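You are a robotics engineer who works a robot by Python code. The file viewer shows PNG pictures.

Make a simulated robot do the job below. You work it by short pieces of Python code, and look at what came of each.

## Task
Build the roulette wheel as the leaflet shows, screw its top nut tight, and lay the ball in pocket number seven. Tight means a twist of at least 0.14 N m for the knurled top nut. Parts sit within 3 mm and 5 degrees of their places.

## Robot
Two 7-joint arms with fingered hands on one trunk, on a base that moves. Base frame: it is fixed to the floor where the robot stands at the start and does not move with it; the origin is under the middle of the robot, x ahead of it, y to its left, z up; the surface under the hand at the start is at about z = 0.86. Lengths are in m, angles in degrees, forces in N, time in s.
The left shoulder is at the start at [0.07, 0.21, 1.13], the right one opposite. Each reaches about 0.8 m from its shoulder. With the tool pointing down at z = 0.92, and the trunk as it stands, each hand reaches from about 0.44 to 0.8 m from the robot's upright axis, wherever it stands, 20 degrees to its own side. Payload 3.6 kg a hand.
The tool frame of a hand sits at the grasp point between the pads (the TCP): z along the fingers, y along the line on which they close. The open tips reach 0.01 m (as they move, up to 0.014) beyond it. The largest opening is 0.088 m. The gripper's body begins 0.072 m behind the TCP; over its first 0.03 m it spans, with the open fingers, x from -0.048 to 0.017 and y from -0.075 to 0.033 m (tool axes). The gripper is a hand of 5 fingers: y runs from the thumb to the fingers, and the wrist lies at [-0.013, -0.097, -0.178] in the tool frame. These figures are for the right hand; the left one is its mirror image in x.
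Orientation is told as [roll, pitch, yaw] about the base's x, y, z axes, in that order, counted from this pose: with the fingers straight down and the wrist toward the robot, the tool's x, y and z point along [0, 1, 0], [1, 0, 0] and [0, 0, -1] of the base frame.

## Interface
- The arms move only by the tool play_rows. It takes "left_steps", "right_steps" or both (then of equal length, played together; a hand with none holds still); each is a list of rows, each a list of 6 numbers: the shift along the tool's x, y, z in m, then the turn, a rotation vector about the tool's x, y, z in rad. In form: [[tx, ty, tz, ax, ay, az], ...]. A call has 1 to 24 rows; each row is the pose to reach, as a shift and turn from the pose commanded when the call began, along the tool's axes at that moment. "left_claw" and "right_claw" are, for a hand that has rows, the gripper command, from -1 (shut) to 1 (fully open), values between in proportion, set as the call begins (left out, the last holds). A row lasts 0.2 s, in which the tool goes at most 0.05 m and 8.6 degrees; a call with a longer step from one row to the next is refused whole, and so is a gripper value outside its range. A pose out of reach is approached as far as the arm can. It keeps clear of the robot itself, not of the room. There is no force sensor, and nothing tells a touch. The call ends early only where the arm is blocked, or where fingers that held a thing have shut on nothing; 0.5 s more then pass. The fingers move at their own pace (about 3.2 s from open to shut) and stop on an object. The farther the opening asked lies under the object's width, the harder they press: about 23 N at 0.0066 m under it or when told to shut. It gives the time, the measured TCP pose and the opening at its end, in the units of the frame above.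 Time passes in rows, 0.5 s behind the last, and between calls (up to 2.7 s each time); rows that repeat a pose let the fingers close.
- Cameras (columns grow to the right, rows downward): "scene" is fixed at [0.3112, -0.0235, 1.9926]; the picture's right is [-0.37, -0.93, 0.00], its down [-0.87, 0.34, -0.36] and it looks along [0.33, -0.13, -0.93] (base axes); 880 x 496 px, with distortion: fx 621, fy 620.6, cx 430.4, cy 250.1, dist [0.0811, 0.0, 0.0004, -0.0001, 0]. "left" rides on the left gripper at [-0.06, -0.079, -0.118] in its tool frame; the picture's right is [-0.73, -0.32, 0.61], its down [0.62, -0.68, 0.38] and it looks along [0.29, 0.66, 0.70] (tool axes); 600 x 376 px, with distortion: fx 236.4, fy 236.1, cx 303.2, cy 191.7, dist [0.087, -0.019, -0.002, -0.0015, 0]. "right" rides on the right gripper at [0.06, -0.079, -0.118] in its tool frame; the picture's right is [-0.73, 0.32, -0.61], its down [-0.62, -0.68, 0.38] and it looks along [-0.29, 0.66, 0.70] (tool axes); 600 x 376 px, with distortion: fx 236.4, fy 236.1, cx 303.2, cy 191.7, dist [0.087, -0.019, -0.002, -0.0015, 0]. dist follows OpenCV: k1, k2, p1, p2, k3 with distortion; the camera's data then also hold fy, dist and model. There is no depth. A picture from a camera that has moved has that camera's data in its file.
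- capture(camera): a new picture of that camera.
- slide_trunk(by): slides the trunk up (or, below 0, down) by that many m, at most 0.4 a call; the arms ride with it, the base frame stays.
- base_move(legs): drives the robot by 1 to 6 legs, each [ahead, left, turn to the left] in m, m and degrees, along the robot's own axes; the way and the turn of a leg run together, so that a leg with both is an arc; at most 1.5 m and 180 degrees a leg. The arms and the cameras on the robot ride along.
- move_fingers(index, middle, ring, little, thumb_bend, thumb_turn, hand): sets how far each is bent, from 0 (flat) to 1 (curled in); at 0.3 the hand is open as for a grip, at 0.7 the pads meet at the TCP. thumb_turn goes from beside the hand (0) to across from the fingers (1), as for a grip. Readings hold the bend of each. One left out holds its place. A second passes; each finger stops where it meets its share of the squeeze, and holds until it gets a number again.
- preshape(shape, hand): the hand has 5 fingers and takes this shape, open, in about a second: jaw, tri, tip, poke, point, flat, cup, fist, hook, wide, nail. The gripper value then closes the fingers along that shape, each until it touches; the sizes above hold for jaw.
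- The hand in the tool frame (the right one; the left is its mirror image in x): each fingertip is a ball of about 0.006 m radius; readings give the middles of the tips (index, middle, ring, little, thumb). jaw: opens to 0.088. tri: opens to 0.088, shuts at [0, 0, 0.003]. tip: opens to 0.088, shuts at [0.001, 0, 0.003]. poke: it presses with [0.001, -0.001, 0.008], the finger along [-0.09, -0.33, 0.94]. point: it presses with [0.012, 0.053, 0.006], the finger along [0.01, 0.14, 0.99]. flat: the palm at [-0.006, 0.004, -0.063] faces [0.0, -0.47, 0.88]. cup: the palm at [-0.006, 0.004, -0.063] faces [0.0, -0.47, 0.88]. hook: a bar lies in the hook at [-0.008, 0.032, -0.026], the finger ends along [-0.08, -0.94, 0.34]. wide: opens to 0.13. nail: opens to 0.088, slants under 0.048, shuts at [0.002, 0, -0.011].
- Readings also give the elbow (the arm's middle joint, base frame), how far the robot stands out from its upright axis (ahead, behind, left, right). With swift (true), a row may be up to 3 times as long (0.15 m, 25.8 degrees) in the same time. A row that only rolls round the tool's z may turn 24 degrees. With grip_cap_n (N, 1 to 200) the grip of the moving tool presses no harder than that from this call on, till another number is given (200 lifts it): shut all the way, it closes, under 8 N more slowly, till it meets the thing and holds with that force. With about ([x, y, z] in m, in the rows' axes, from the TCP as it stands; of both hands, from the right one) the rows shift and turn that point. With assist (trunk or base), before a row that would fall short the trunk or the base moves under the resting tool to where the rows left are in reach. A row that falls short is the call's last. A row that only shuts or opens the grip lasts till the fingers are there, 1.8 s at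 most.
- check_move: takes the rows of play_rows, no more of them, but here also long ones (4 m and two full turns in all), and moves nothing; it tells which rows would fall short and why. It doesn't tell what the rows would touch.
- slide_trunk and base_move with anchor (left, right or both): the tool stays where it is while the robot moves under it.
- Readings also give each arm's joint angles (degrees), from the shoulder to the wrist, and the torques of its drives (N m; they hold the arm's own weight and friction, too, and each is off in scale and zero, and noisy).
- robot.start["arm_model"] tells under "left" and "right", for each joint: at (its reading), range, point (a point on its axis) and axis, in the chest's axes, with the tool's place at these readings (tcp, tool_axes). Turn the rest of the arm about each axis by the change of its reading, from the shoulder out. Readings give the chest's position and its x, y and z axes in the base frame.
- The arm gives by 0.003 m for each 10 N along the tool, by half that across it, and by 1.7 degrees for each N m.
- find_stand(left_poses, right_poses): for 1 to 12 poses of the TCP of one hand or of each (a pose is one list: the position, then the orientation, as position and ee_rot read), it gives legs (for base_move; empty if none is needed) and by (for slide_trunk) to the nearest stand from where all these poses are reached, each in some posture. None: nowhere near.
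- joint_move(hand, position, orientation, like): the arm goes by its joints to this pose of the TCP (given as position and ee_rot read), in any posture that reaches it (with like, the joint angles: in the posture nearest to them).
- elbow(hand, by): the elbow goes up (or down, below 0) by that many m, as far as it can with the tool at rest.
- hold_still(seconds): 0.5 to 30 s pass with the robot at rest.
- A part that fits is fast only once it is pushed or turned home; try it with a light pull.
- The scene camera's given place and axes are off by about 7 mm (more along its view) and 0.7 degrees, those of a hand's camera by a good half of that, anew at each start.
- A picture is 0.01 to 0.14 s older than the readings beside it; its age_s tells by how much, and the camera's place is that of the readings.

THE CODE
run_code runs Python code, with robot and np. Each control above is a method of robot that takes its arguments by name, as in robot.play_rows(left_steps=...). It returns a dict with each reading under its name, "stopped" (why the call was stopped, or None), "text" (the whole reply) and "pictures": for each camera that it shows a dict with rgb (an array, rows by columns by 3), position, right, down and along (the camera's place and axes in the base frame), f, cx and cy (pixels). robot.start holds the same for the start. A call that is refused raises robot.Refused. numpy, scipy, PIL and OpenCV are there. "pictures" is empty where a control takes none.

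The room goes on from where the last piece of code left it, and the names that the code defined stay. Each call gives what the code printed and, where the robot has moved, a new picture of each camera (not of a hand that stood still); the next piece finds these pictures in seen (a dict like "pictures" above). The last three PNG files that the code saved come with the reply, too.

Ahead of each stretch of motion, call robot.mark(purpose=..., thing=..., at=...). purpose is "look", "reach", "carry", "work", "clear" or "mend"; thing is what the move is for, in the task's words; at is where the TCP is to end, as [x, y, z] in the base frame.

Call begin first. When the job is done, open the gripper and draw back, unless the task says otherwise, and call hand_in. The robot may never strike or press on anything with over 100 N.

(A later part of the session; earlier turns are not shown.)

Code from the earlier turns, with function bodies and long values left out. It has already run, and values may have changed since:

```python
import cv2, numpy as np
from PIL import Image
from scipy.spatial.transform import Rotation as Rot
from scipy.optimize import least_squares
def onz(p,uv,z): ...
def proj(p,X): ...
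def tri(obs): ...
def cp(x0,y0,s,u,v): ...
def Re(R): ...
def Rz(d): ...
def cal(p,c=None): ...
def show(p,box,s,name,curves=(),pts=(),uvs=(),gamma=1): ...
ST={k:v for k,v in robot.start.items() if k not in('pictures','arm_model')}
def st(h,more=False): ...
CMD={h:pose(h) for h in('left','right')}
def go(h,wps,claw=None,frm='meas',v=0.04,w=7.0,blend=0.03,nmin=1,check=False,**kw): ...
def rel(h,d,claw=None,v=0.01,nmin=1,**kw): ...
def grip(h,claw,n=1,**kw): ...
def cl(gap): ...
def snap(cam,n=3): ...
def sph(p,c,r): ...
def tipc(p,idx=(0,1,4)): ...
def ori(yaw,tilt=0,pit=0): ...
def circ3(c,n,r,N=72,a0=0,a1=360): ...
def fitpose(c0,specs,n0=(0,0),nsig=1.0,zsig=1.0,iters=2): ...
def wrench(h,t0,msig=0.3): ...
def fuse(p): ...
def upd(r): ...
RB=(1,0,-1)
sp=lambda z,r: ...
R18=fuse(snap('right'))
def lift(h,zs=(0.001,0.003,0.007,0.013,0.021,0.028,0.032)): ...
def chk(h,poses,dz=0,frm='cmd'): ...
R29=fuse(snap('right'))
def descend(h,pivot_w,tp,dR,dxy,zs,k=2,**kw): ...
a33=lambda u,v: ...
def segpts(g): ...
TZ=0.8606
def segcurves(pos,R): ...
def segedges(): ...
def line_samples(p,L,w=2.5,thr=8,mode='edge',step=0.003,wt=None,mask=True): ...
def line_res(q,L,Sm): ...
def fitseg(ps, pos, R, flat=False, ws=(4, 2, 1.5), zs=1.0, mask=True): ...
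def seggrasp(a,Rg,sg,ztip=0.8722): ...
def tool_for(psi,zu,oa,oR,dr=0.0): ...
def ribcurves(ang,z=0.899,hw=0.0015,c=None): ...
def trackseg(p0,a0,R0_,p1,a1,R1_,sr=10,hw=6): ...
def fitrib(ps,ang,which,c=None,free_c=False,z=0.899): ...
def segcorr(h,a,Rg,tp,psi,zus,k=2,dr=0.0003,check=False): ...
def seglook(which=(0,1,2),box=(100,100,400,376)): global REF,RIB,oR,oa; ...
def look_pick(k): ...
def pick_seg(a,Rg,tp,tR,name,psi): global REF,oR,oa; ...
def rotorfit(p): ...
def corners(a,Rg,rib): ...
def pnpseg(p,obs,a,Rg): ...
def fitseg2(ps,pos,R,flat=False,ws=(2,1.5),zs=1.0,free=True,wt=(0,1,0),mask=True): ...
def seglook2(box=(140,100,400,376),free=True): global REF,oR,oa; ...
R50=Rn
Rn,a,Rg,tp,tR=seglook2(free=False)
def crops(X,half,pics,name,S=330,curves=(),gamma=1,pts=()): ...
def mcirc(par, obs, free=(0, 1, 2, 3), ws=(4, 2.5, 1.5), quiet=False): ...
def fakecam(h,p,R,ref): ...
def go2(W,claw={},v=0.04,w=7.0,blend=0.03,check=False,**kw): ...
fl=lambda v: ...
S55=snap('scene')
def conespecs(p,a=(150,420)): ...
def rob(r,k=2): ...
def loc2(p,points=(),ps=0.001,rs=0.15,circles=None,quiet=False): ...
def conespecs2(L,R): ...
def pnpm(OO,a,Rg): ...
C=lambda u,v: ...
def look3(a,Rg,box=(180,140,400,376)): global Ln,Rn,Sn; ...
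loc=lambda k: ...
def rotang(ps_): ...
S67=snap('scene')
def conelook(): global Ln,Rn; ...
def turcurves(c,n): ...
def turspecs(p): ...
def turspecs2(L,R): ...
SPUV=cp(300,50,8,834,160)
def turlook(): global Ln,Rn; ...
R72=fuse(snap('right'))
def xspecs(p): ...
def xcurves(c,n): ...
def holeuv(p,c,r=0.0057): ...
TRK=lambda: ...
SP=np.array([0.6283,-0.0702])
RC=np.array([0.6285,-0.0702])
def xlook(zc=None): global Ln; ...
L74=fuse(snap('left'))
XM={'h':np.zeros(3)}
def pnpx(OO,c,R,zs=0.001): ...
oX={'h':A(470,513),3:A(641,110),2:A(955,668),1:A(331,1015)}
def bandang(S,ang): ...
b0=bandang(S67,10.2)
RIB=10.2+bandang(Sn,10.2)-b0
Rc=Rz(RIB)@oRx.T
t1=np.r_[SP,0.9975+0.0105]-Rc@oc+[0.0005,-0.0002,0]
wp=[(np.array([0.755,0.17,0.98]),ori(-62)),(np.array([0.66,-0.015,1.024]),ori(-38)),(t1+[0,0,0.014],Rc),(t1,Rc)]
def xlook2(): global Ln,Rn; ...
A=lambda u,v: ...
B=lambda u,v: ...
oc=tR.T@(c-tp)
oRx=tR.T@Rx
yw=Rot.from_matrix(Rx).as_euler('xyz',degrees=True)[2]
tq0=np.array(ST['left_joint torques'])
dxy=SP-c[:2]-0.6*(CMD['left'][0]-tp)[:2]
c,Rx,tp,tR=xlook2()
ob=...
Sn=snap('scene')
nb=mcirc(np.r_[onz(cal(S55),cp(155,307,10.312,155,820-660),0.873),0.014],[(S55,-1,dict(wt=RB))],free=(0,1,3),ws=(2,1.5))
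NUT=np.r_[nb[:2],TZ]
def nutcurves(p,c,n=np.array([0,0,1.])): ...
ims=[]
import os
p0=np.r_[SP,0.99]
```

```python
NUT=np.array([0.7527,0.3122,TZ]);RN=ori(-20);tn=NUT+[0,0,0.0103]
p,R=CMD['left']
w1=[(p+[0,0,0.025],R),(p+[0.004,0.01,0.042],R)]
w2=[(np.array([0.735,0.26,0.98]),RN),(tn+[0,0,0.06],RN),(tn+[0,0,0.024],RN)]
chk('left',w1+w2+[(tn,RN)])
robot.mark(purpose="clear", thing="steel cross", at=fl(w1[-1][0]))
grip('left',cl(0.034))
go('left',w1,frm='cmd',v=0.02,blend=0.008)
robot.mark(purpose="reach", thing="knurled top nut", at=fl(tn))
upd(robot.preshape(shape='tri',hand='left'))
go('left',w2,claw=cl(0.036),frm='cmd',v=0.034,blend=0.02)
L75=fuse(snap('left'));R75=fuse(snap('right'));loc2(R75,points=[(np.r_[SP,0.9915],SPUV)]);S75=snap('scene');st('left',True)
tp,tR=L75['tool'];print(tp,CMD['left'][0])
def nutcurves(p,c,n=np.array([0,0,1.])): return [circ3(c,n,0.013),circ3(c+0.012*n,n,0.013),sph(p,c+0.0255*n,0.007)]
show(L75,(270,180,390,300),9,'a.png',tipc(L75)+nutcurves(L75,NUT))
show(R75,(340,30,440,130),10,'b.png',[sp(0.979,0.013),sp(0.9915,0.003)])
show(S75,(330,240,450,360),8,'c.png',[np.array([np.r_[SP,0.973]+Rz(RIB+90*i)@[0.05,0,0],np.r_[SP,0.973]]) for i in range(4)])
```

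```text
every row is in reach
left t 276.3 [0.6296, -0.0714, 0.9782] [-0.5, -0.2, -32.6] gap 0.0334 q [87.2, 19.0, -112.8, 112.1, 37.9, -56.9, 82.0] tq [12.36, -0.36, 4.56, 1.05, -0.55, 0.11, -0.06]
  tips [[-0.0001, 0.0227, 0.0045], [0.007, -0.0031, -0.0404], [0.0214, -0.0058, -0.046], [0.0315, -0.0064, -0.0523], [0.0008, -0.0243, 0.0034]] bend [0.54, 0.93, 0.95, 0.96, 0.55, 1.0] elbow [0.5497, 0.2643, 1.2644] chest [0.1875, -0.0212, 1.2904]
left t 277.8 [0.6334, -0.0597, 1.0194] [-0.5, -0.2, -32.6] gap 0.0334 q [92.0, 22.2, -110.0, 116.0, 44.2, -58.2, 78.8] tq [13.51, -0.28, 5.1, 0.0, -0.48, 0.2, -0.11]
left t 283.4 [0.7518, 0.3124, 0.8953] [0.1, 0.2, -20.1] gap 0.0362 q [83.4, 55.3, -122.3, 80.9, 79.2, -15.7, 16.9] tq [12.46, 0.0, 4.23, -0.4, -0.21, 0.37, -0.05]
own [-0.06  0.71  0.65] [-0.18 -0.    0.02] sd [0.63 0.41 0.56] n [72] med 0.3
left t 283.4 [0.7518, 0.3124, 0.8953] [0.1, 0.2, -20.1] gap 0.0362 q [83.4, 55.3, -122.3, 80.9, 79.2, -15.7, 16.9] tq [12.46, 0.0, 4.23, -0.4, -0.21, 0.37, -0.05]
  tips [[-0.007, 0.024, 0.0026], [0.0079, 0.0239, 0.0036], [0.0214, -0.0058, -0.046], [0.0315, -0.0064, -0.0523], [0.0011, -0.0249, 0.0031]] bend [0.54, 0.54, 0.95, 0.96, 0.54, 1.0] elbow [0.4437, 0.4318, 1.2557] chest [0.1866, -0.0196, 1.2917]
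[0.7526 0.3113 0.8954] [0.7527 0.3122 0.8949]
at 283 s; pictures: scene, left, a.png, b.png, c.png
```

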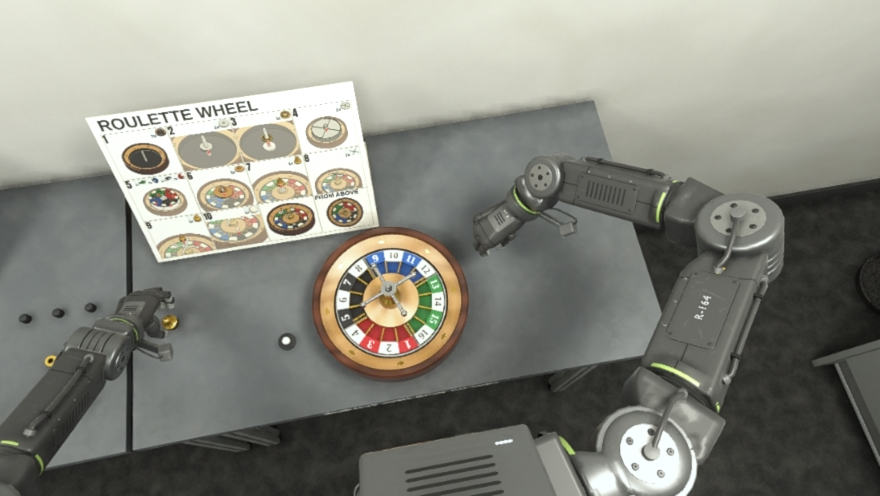

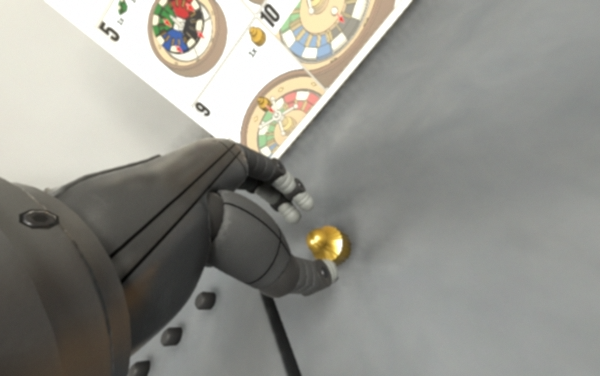

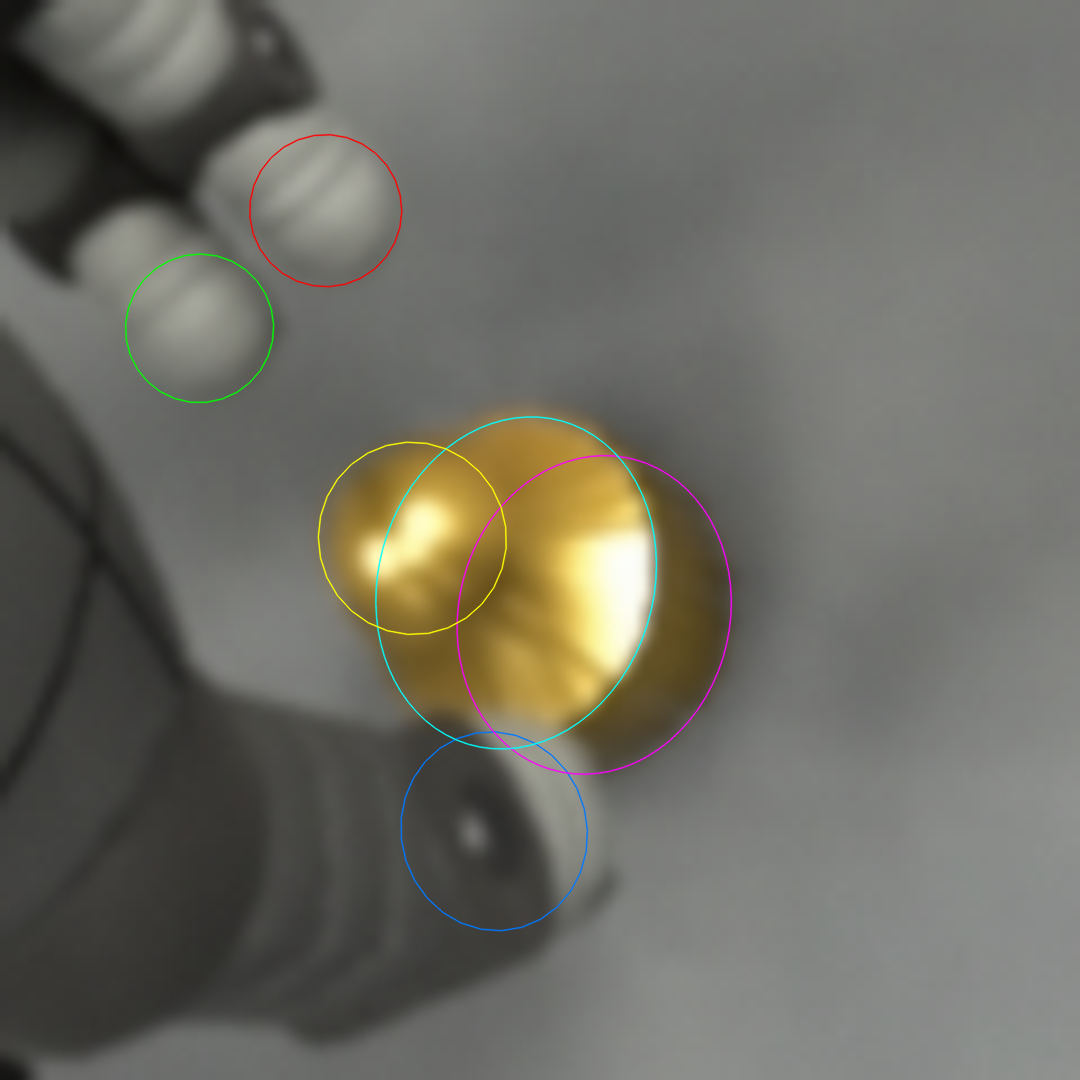

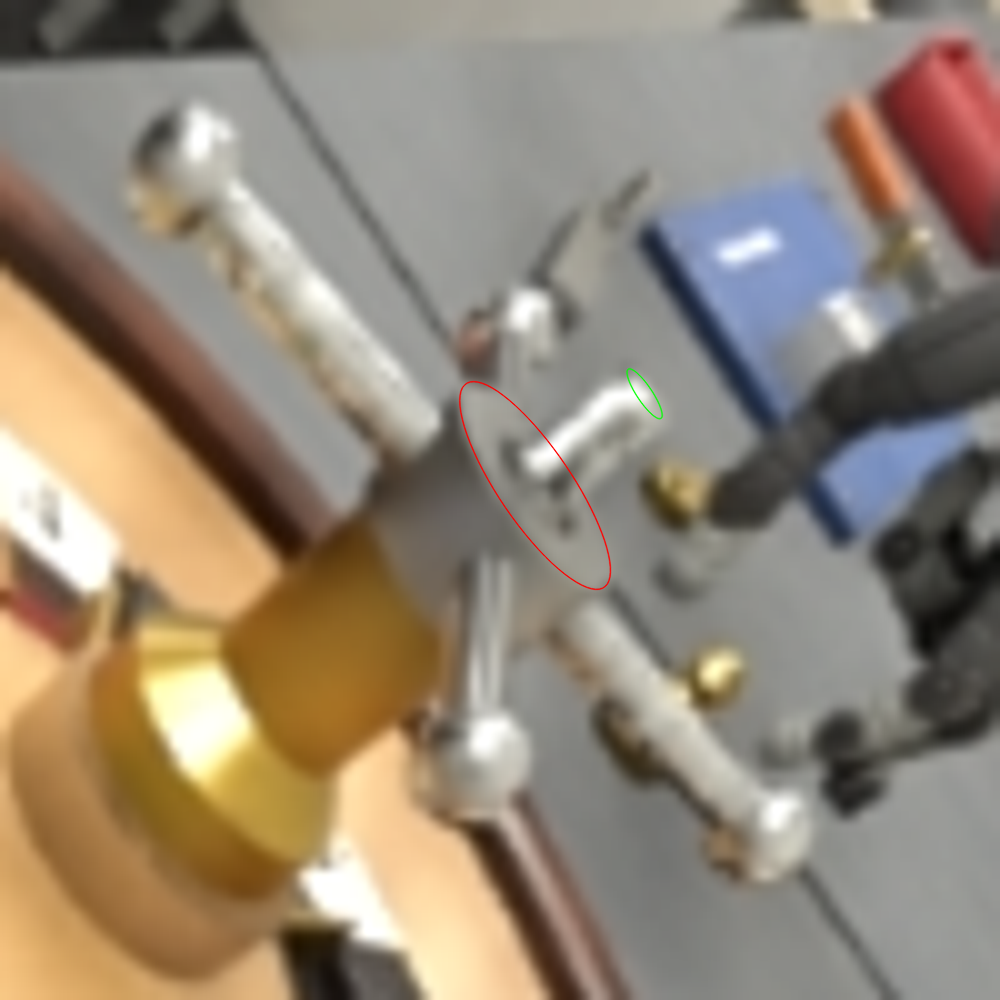

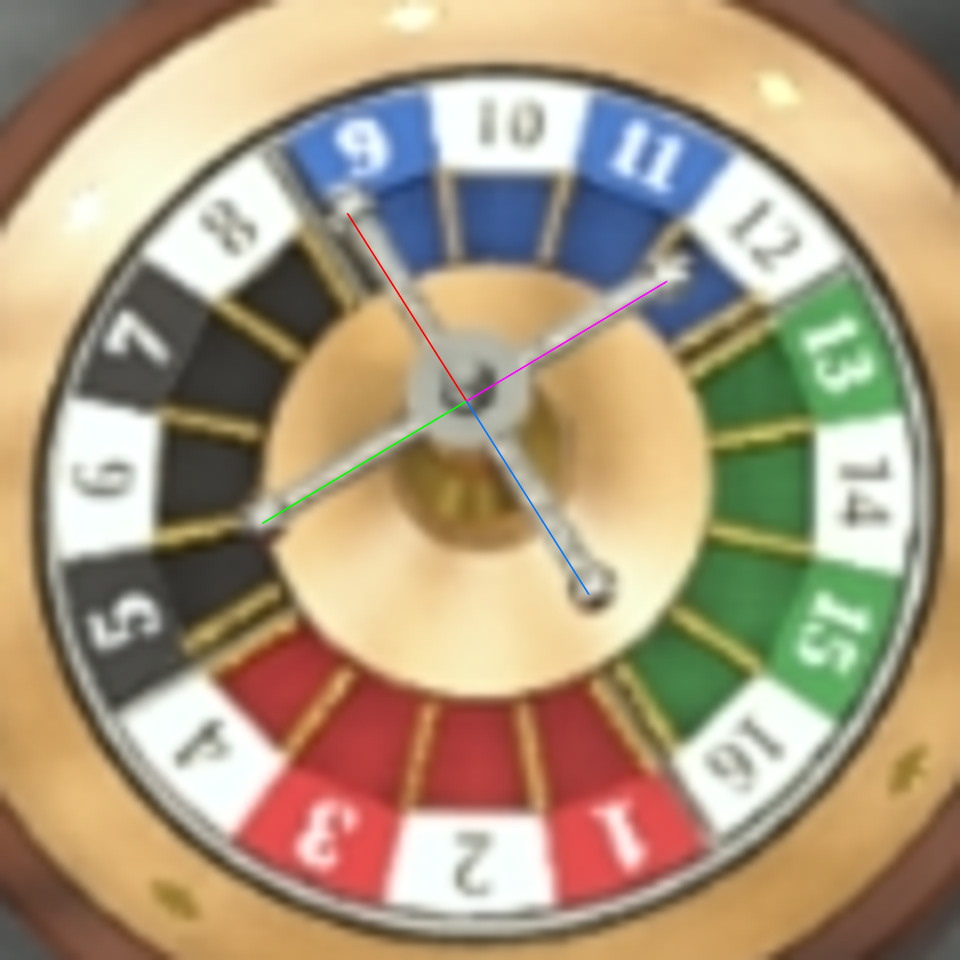

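```python
NR=0.0133
def nutcurves(p,c,n=np.array([0,0,1.])): return [circ3(c,n,NR),circ3(c+0.012*n,n,NR),sph(p,c+0.0247*n,0.007)]
c,n,E=fitpose(NUT,[dict(p=L75,r=NR,dz=0.012,sign=-1,kw=dict(N=30,w=2,a0=170,a1=360,wt=RB))],nsig=0.002,zsig=0.0002,iters=3);print(tR.T@(c-tp))
d=tR.T@(c-tp)-[0.0002,-0.002,0.0103];dw=tR@d-0.6*(CMD['left'][0]-tp)
tq0=np.array(ST['left_joint torques'])
rel('left',dw,v=0.007);wrench('left',tq0,0.05)
L76=fuse(snap('left'));tp,tR=L76['tool']
c,n,E=fitpose(NUT,[dict(p=L76,r=NR,dz=0.012,sign=-1,kw=dict(N=30,w=3,a0=170,a1=360,wt=RB))],nsig=0.002,zsig=0.0002,iters=3);d=tR.T@(c-tp);print(d)
show(L76,(260,180,380,300),8,'a.png',tipc(L76)+nutcurves(L76,c))
if abs(d[0])<0.0015 and abs(d[1]+0.002)<0.002 and 0.009<d[2]<0.0118:
    grip('left',-1,grip_cap_n=8)
    robot.mark(purpose="carry", thing="knurled top nut", at=fl(np.r_[SP,1.0]))
    lift('left',(0.001,0.003,0.007,0.013,0.021,0.028))
    L77=fuse(snap('left'));tp,tR=L77['tool']
    c,n,E=fitpose(tp+tR@d,[dict(p=L77,r=NR,dz=0.012,sign=-1,kw=dict(N=30,w=3,a0=190,a1=360,wt=RB))],nsig=0.002,zsig=0.0002,iters=3);oc=tR.T@(c-tp);print(oc)
    show(L77,(260,180,380,300),8,'b.png',nutcurves(L77,c))
```

```text
c [0.7531 0.3125 0.8606] tilt [ 0.0083 -0.0237] sd [0.19 0.08 0.2 ] [0.1 0.1] n [19] rms 0.31
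[0.0011 0.0001 0.0349]
left t 284.9 [0.7544, 0.3129, 0.8715] [0.1, 0.3, -20.1] gap 0.0362 q [79.5, 52.7, -121.9, 76.2, 82.4, -12.9, 13.7] tq [12.13, 0.29, 3.97, -0.93, -0.25, 0.5, -0.03]
F [-2.2 -0.5  2.4] M [ 0.045  0.024 -0.027] res [ 0.3 -1.2  0.8 -0.2 -0.4 -1.2 -0.3]
c [0.7536 0.3131 0.8606] tilt [-0.0248 -0.0035] sd [0.18 0.08 0.2 ] [0.1 0.1] n [20] rms 0.45
[ 0.0001 -0.0016  0.0106]
left t 286.5 [0.7544, 0.3128, 0.8715] [0.1, 0.2, -20.1] gap 0.0155 q [79.5, 52.7, -121.9, 76.2, 82.3, -12.8, 13.8] tq [12.44, 0.54, 3.91, -0.63, -0.17, 0.44, -0.07]
  tips [[-0.008, 0.0151, 0.004], [0.0063, 0.0139, 0.0042], [0.0216, -0.006, -0.05], [0.0305, -0.0068, -0.0557], [0.0002, -0.0177, 0.0027]] bend [0.61, 0.63, 0.98, 0.99, 0.62, 1.0] elbow [0.4524, 0.4186, 1.2416] chest [0.1867, -0.0196, 1.2917]
left t 288.3 [0.7524, 0.3139, 0.8999] [0.1, 0.2, -20.1] gap 0.0168 q [83.2, 55.9, -121.0, 81.3, 79.2, -16.8, 16.3] tq [12.6, -0.25, 4.55, -0.69, -0.18, 0.44, -0.05]
  tips [[-0.0074, 0.0148, 0.0022], [0.0079, 0.0128, 0.0045], [0.0211, -0.0037, -0.055], [0.0307, -0.0048, -0.0588], [-0.002, -0.0159, 0.0023]] bend [0.62, 0.63, 1.0, 1.0, 0.62, 1.0] elbow [0.4452, 0.4329, 1.2544] chest [0.1866, -0.0195, 1.2917]
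c [0.7524 0.3122 0.8885] tilt [ 0.006  -0.0125] sd [0.2  0.07 0.2 ] [0.1 0.1] n [19] rms 0.43
[-0.0007 -0.0003  0.0106]
at 288 s; pictures: scene, left, a.png, b.png
```

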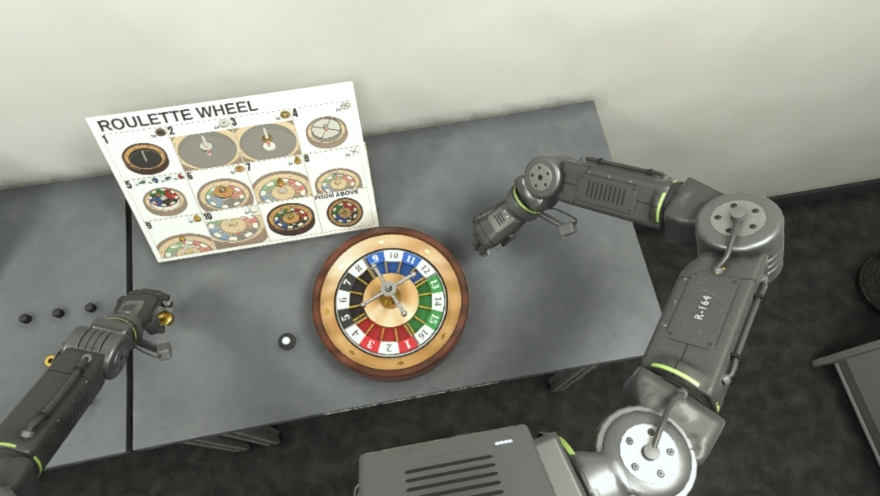

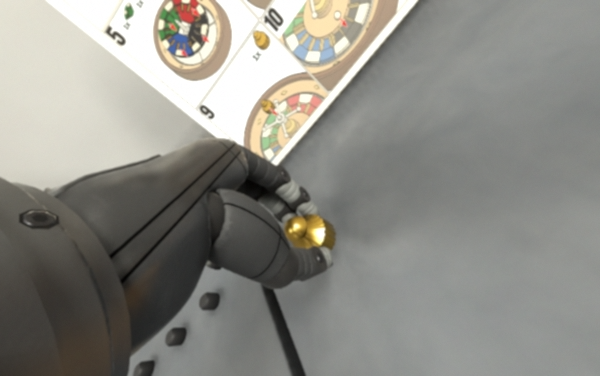

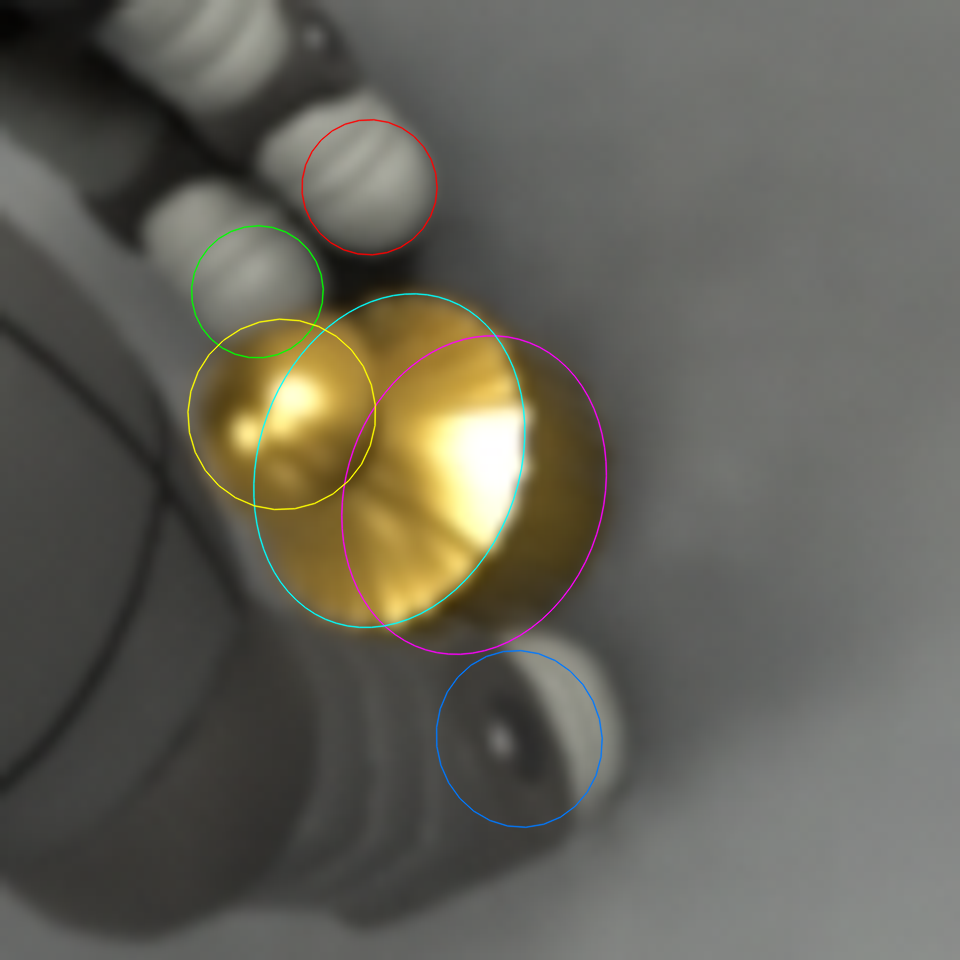

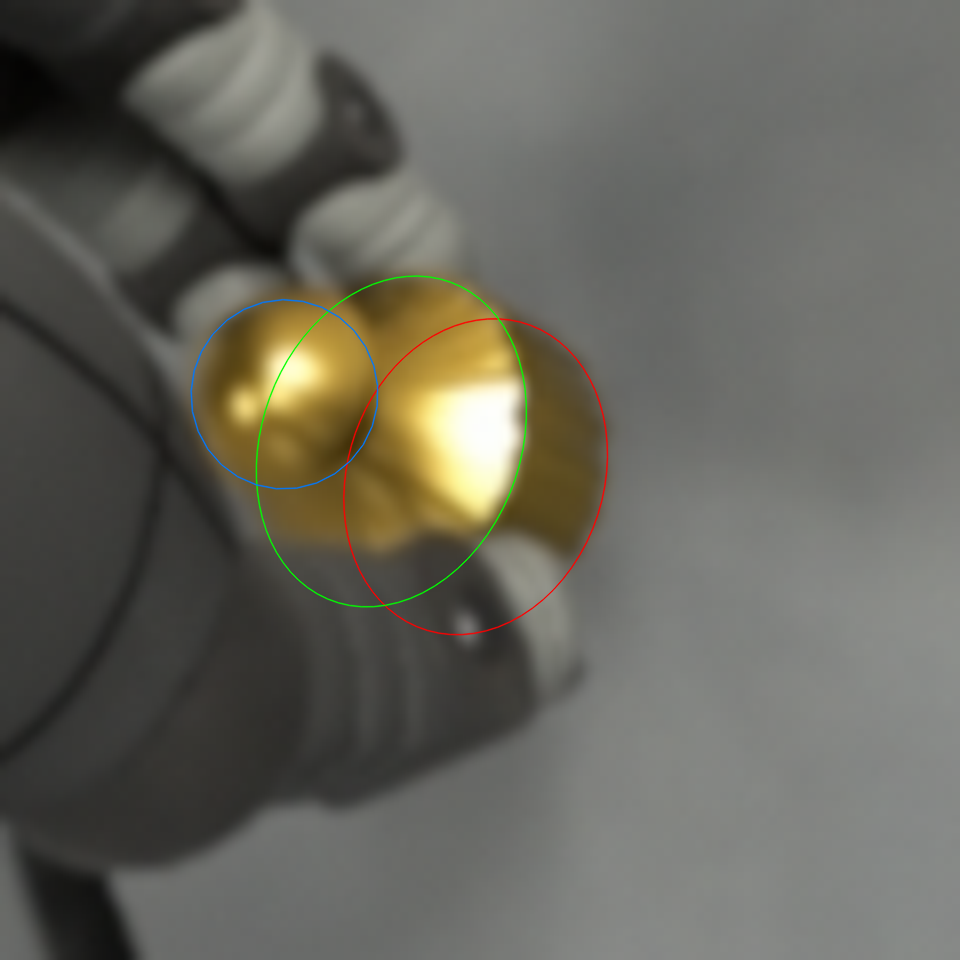

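```python
oc=np.array([-0.0006,-0.0002,0.0106]);Y0=25;Rc=ori(Y0)
t1=np.r_[SP,0.9965]-Rc@oc+[0.0004,0,0]
wp=[(np.array([0.735,0.26,0.98]),ori(-15)),(np.array([0.65,-0.015,1.024]),ori(18)),(t1+[0,0,0.014],Rc),(t1,Rc)]
chk('left',wp+[(t1-[0,0,0.008],ori(y)) for y in np.linspace(Y0,-160,14)])
go('left',wp,frm='cmd',v=0.028,w=6,blend=0.015)
def nutlook():
    global Ln,Rn
    Ln=fuse(snap('left'));tp,tR=loc2(Ln);Rn=fuse(snap('right'));loc2(Rn,points=[(np.r_[SP,0.9915],SPUV)])
    c=tp+tR@oc;n=-tR[:,2];print('tcp',tp,'cmd',CMD['left'][0],'nut bottom',c,'tilt',np.round(np.degrees(n[:2]),2))
    ax=[sp(0.9915,0.003),sp(0.979,0.013)]
    for p,box,s,nm in ((Ln,(270,190,380,300),8,'a.png'),(Rn,(370,25,450,105),12,'b.png')):
        show(p,box,s,nm,nutcurves(p,c,n)+ax)
    return c,n,tp,tR
c,n,tp,tR=nutlook()
```

```text
every row is in reach
left t 292.6 [0.6268, -0.0712, 1.0068] [0.4, -0.1, 24.6] gap 0.0174 q [104.0, -4.6, -121.9, 103.8, 68.2, -80.9, 137.7] tq [12.71, 1.23, 3.96, -1.14, -0.55, -0.28, -0.12]
own [ 0.03  1.03 -0.08] [ 0.08 -0.02  0.02] sd [0.52 0.5  0.34] n [70] med 0.12
own [-0.36  0.77  0.45] [-0.21 -0.04  0.05] sd [0.63 0.42 0.56] n [67] med 0.3
tcp [ 0.6271 -0.0705  1.0067] cmd [ 0.6286 -0.0696  1.0071] nut bottom [ 0.6271 -0.0711  0.9961] tilt [ 0.11 -0.5 ]
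at 293 s; pictures: scene, left, a.png, b.png
```

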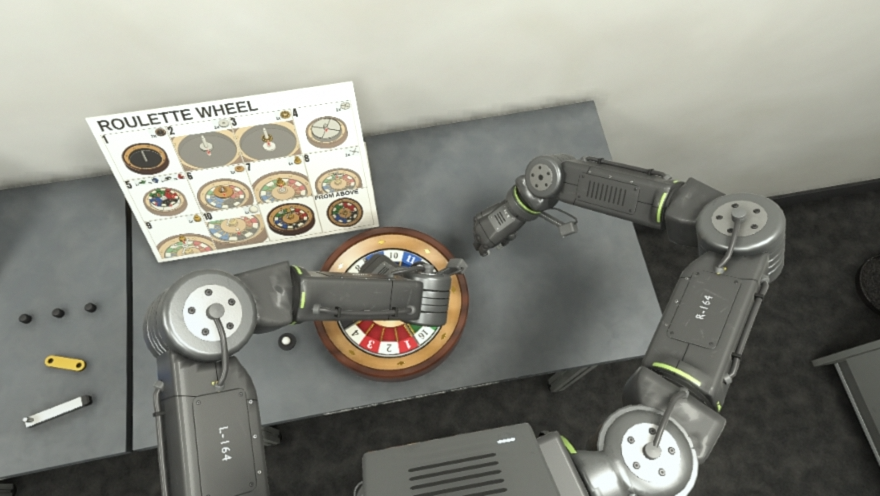

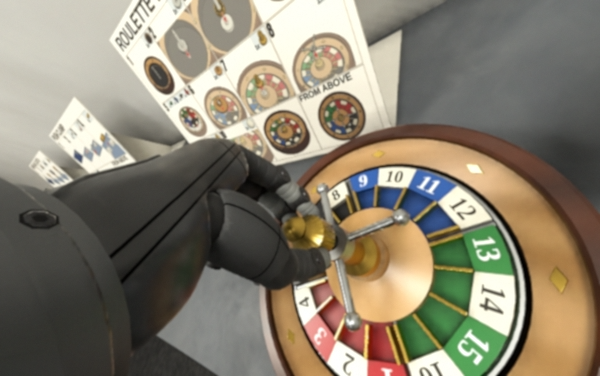

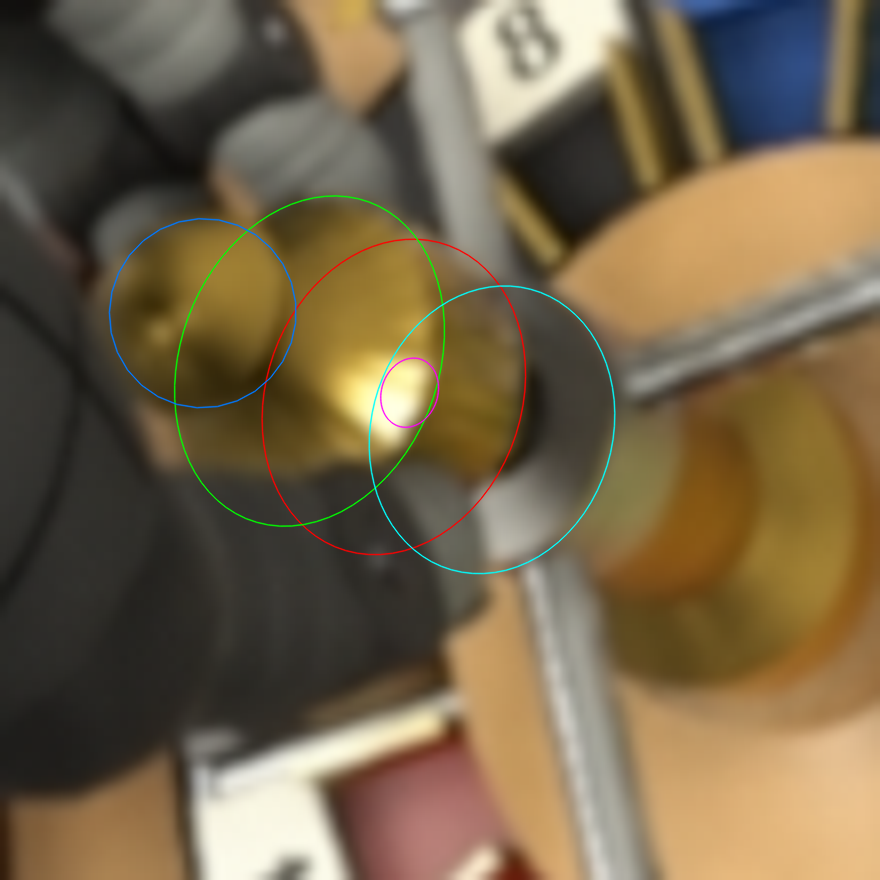

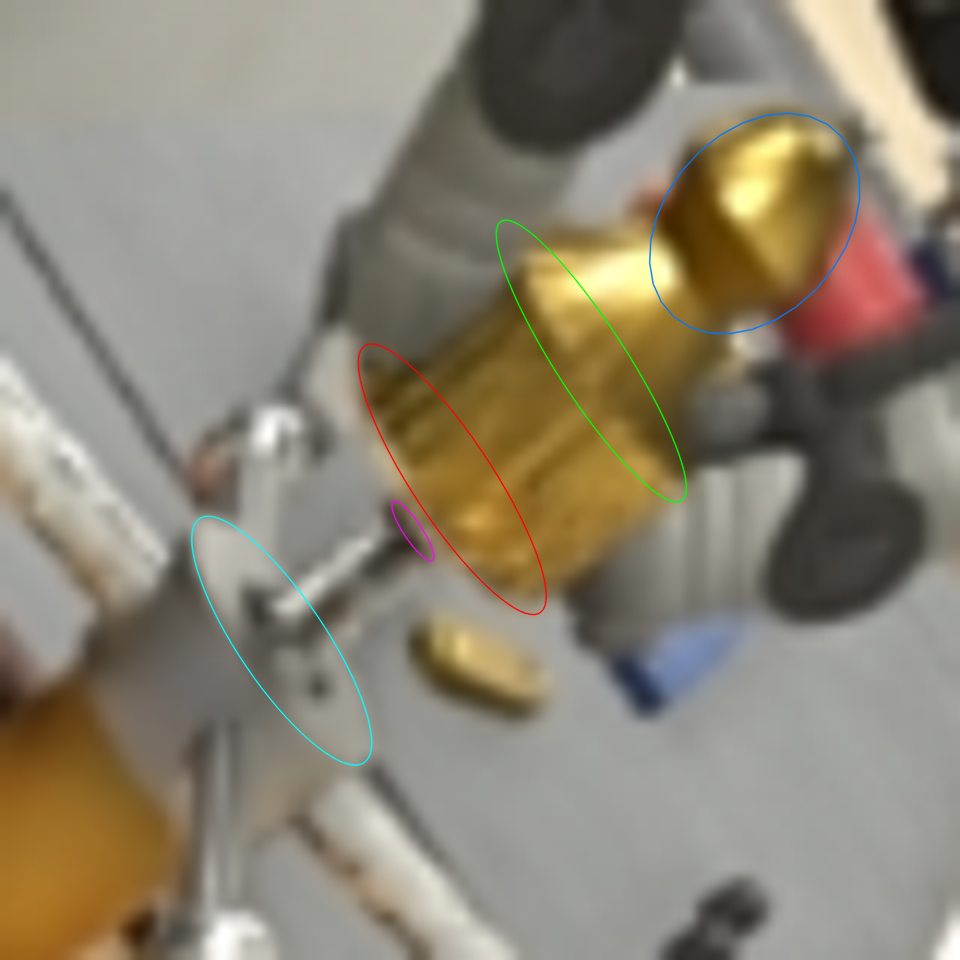

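```python
descend('left',c,tp,np.eye(3),(0.0004,0.0003),(0.001,0.002,0.003),k=1)
c,n,tp,tR=nutlook()
```

```text
left t 293.6 [0.6279, -0.0694, 1.0048] [0.5, 0.0, 25.2] gap 0.0174 q [103.6, -4.7, -121.9, 103.1, 68.3, -81.1, 137.8] tq [12.86, 0.49, 3.91, -0.74, -0.51, -0.3, -0.05]
own [-0.07 -0.41  0.38] [-0.01 -0.04 -0.01] sd [0.52 0.49 0.34] n [70] med 0.11
own [-0.45  0.54  0.53] [-0.19 -0.07  0.06] sd [0.63 0.43 0.57] n [67] med 0.3
tcp [ 0.6281 -0.0708  1.0049] cmd [ 0.629  -0.0693  1.0041] nut bottom [ 0.6281 -0.0713  0.9943] tilt [ 0.11 -0.42]
at 294 s; pictures: scene, a.png, b.png
```

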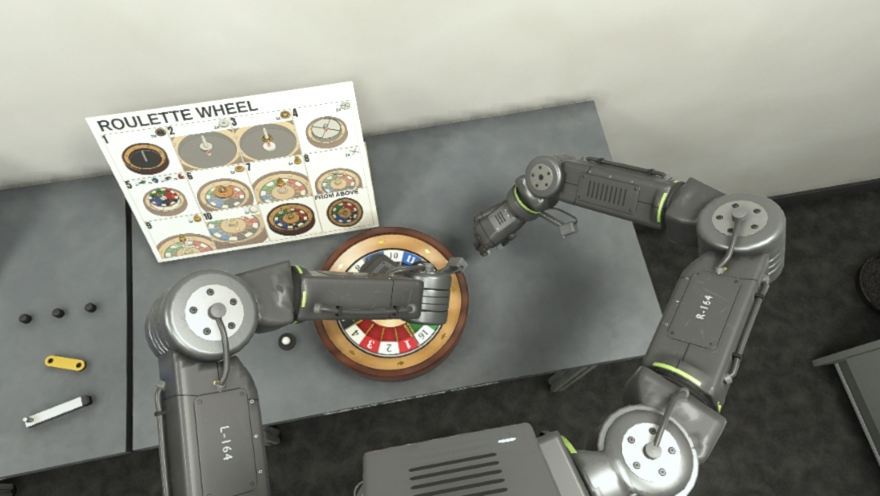

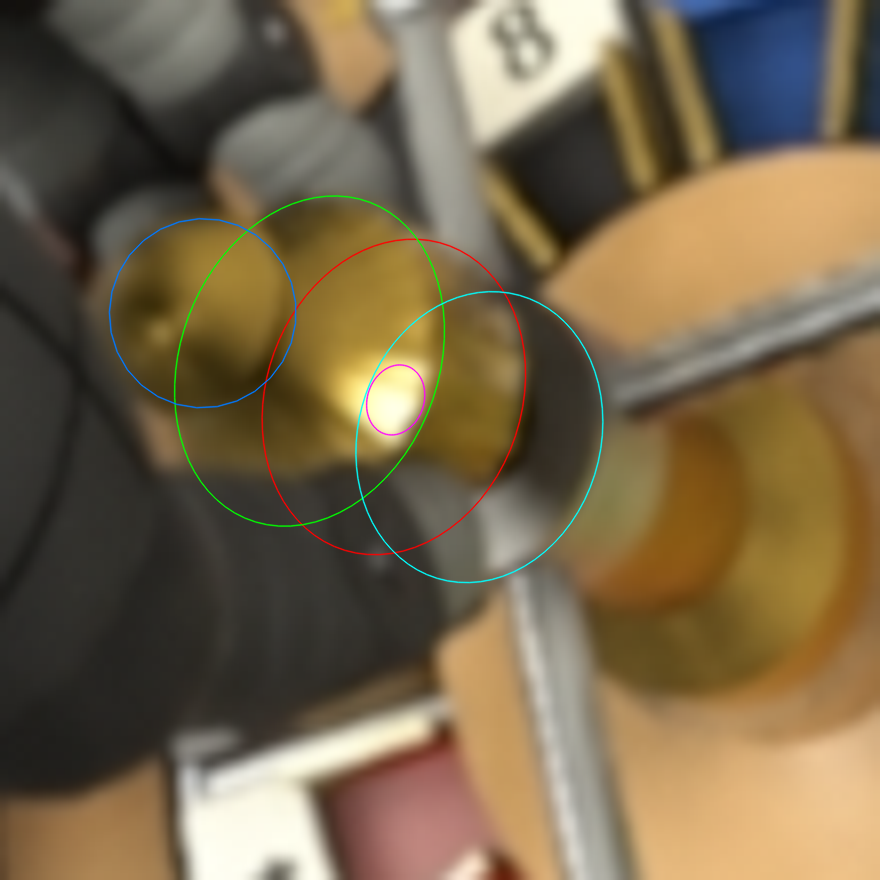

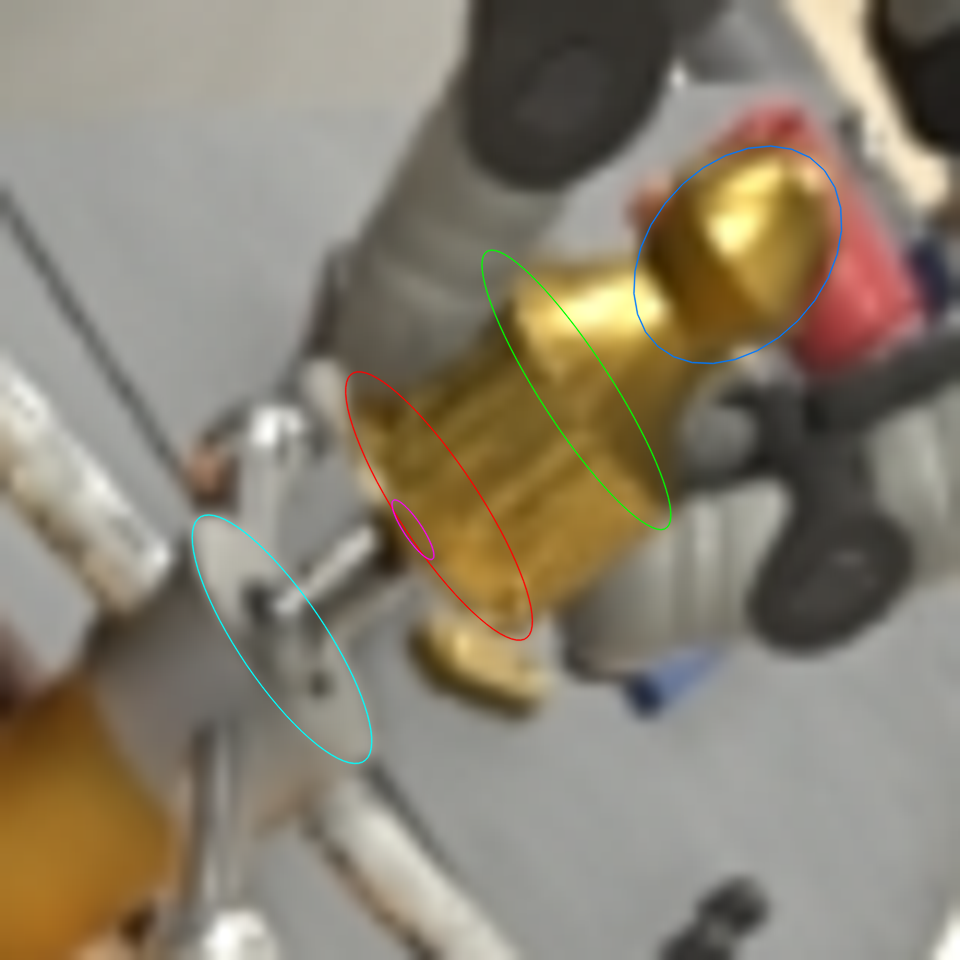

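```python
tq0=np.array(ST['left_joint torques'])
descend('left',c,tp,np.eye(3),(0.0002,0.0005),(0.0005,0.002,0.003,0.004,0.005),k=1)
wrench('left',tq0,0.1)
c,n,tp,tR=nutlook()
```

```text
left t 295.5 [0.6275, -0.0695, 0.9987] [0.5, 0.0, 25.1] gap 0.0174 q [102.9, -4.6, -122.5, 103.2, 67.4, -80.8, 138.2] tq [13.16, 1.17, 3.12, -0.59, -0.27, -0.53, -0.1]
F [ 0.1 -2.   0.1] M [ 0.06  -0.065  0.018] res [-1.7 -0.4  0.7 -0.2 -0.3 -0.8  0.1]
own [ 0.06  0.67 -0.28] [ 0.03 -0.03  0.01] sd [0.51 0.48 0.33] n [70] med 0.11
own [-0.47  0.6   0.56] [-0.19 -0.07  0.06] sd [0.63 0.43 0.57] n [67] med 0.3
tcp [ 0.6283 -0.0688  0.9986] cmd [ 0.6292 -0.0688  0.9991] nut bottom [ 0.6283 -0.0694  0.988 ] tilt [ 0.16 -0.5 ]
at 296 s; pictures: scene, left, a.png, b.png
```

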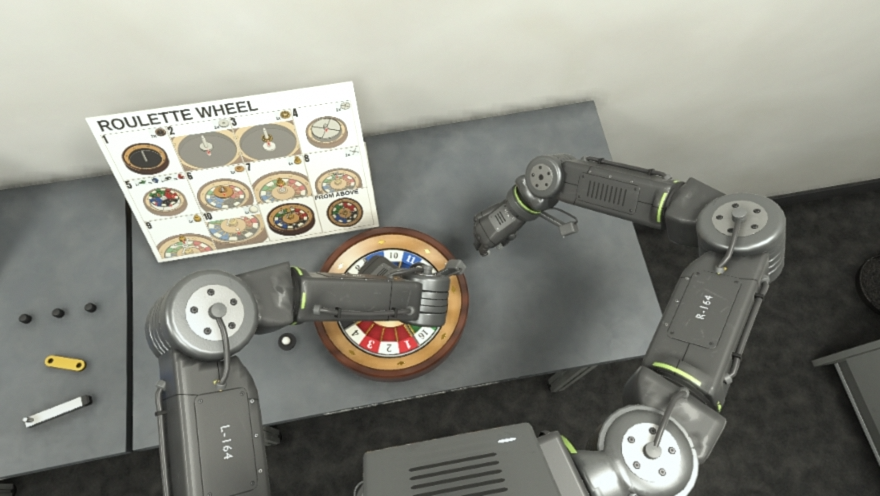

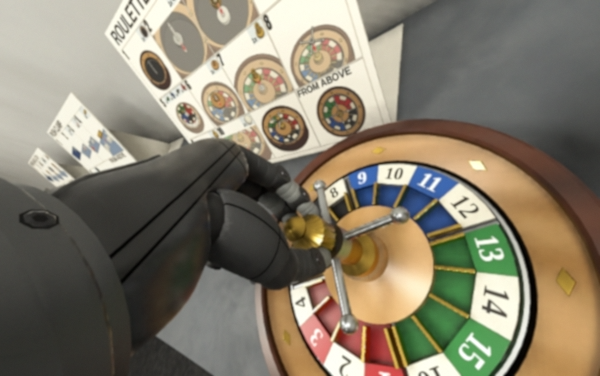

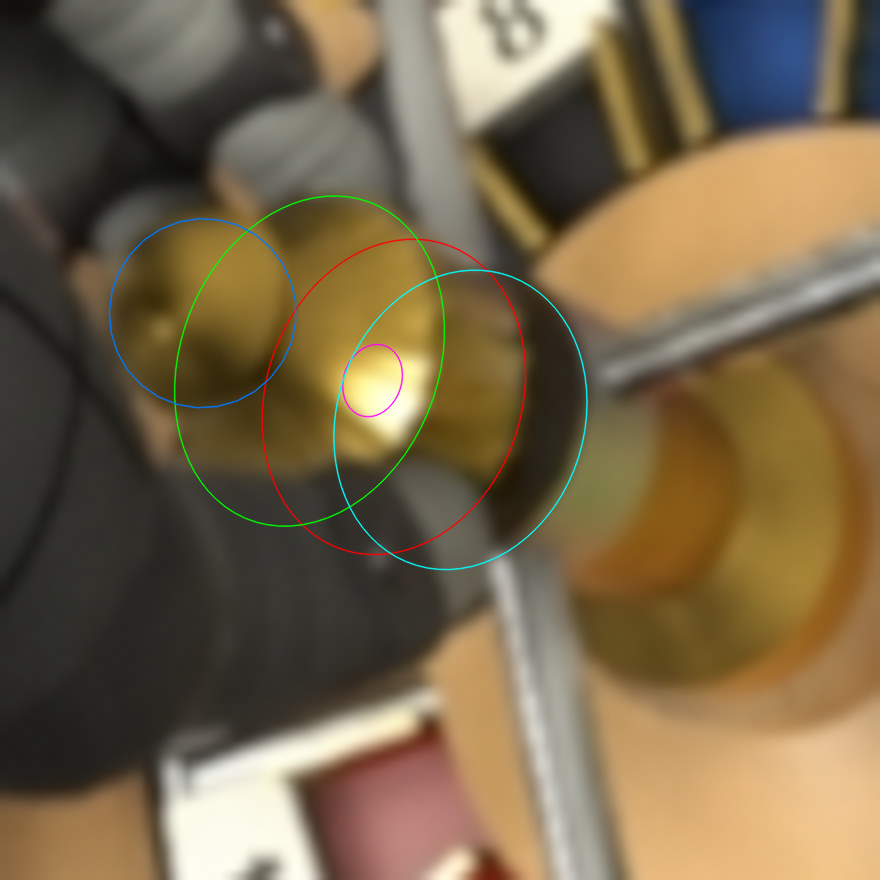

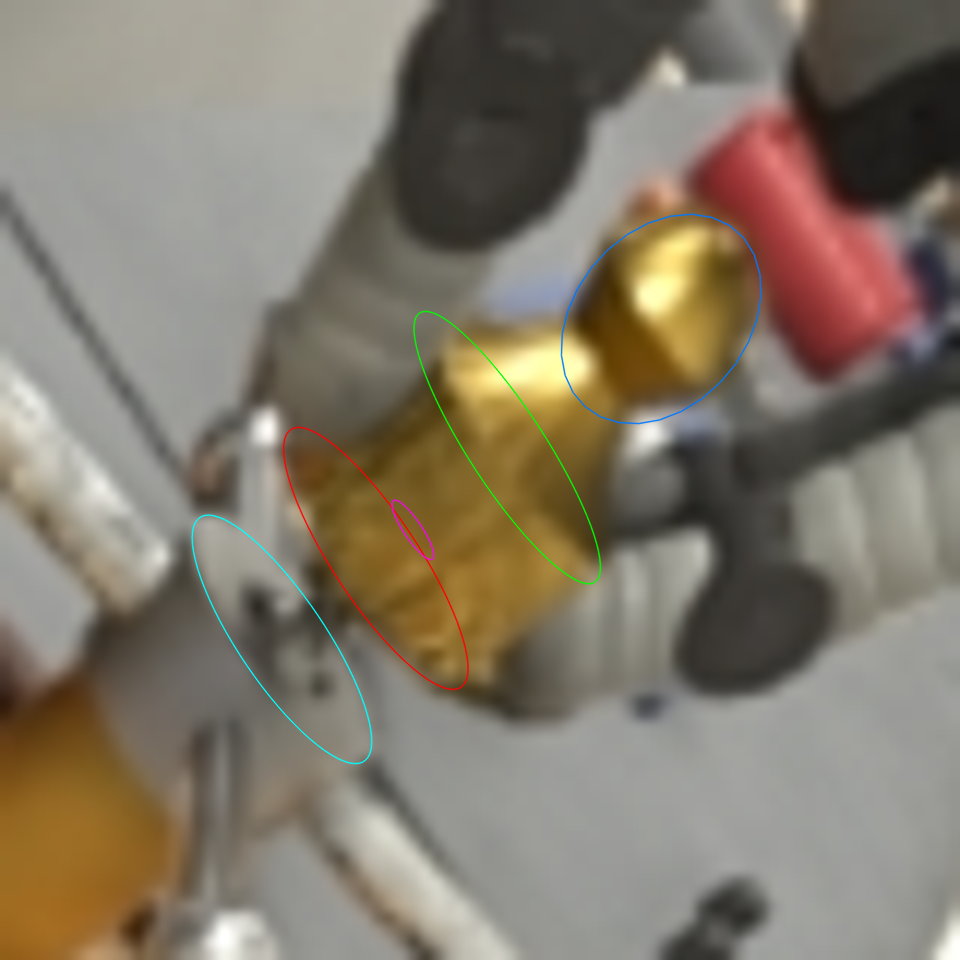

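```python
for i in range(3):
    descend('left',c,tp,np.eye(3),(0.0,-0.0005 if i==0 else 0),(0.001,0.002),k=1)
    w_=wrench('left',tq0,0.1)
    c,n,tp,tR=nutlook()
    if w_[2]>2.5 or tp[2]-CMD['left'][0][2]>0.001: break
```

```text
left t 296.2 [0.6289, -0.0694, 0.9974] [0.5, 0.0, 25.2] gap 0.0174 q [102.6, -4.7, -122.6, 102.8, 67.3, -80.8, 138.1] tq [13.31, 0.4, 3.8, -1.13, -0.49, -0.49, -0.02]
F [-0.4 -0.3 -0.6] M [-0.052 -0.026 -0.075] res [-0.5  1.5  0.2  1.1 -0.6  0.1  0. ]
own [-0.33  0.77  0.13] [0.06 0.01 0.03] sd [0.51 0.48 0.33] n [69] med 0.2
own [-0.46  0.72  0.42] [-0.18 -0.07  0.06] sd [0.63 0.42 0.57] n [67] med 0.29
tcp [ 0.6288 -0.0692  0.9972] cmd [ 0.6292 -0.0693  0.9971] nut bottom [ 0.6288 -0.0698  0.9866] tilt [ 0.19 -0.54]
left t 296.8 [0.6298, -0.0685, 0.9973] [0.5, -0.1, 25.2] gap 0.0174 q [102.4, -4.8, -122.7, 102.6, 67.2, -80.7, 138.0] tq [11.51, -0.14, 3.46, -1.26, -0.34, -0.14, -0.12]
F [-1.1  1.   3.2] M [-0.179 -0.106 -0.081] res [ 1.5  1.8 -1.   2.8 -1.   0.8  0.8]
own [-0.83  0.14 -0.61] [-0.03  0.04  0.03] sd [0.51 0.48 0.33] n [69] med 0.2
own [-0.22  0.72  0.47] [-0.22 -0.    0.04] sd [0.63 0.41 0.56] n [66] med 0.21
tcp [ 0.629  -0.0692  0.9966] cmd [ 0.6292 -0.0693  0.9951] nut bottom [ 0.6291 -0.0697  0.986 ] tilt [ 0.12 -0.48]
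at 297 s; pictures: scene, a.png, b.png
```

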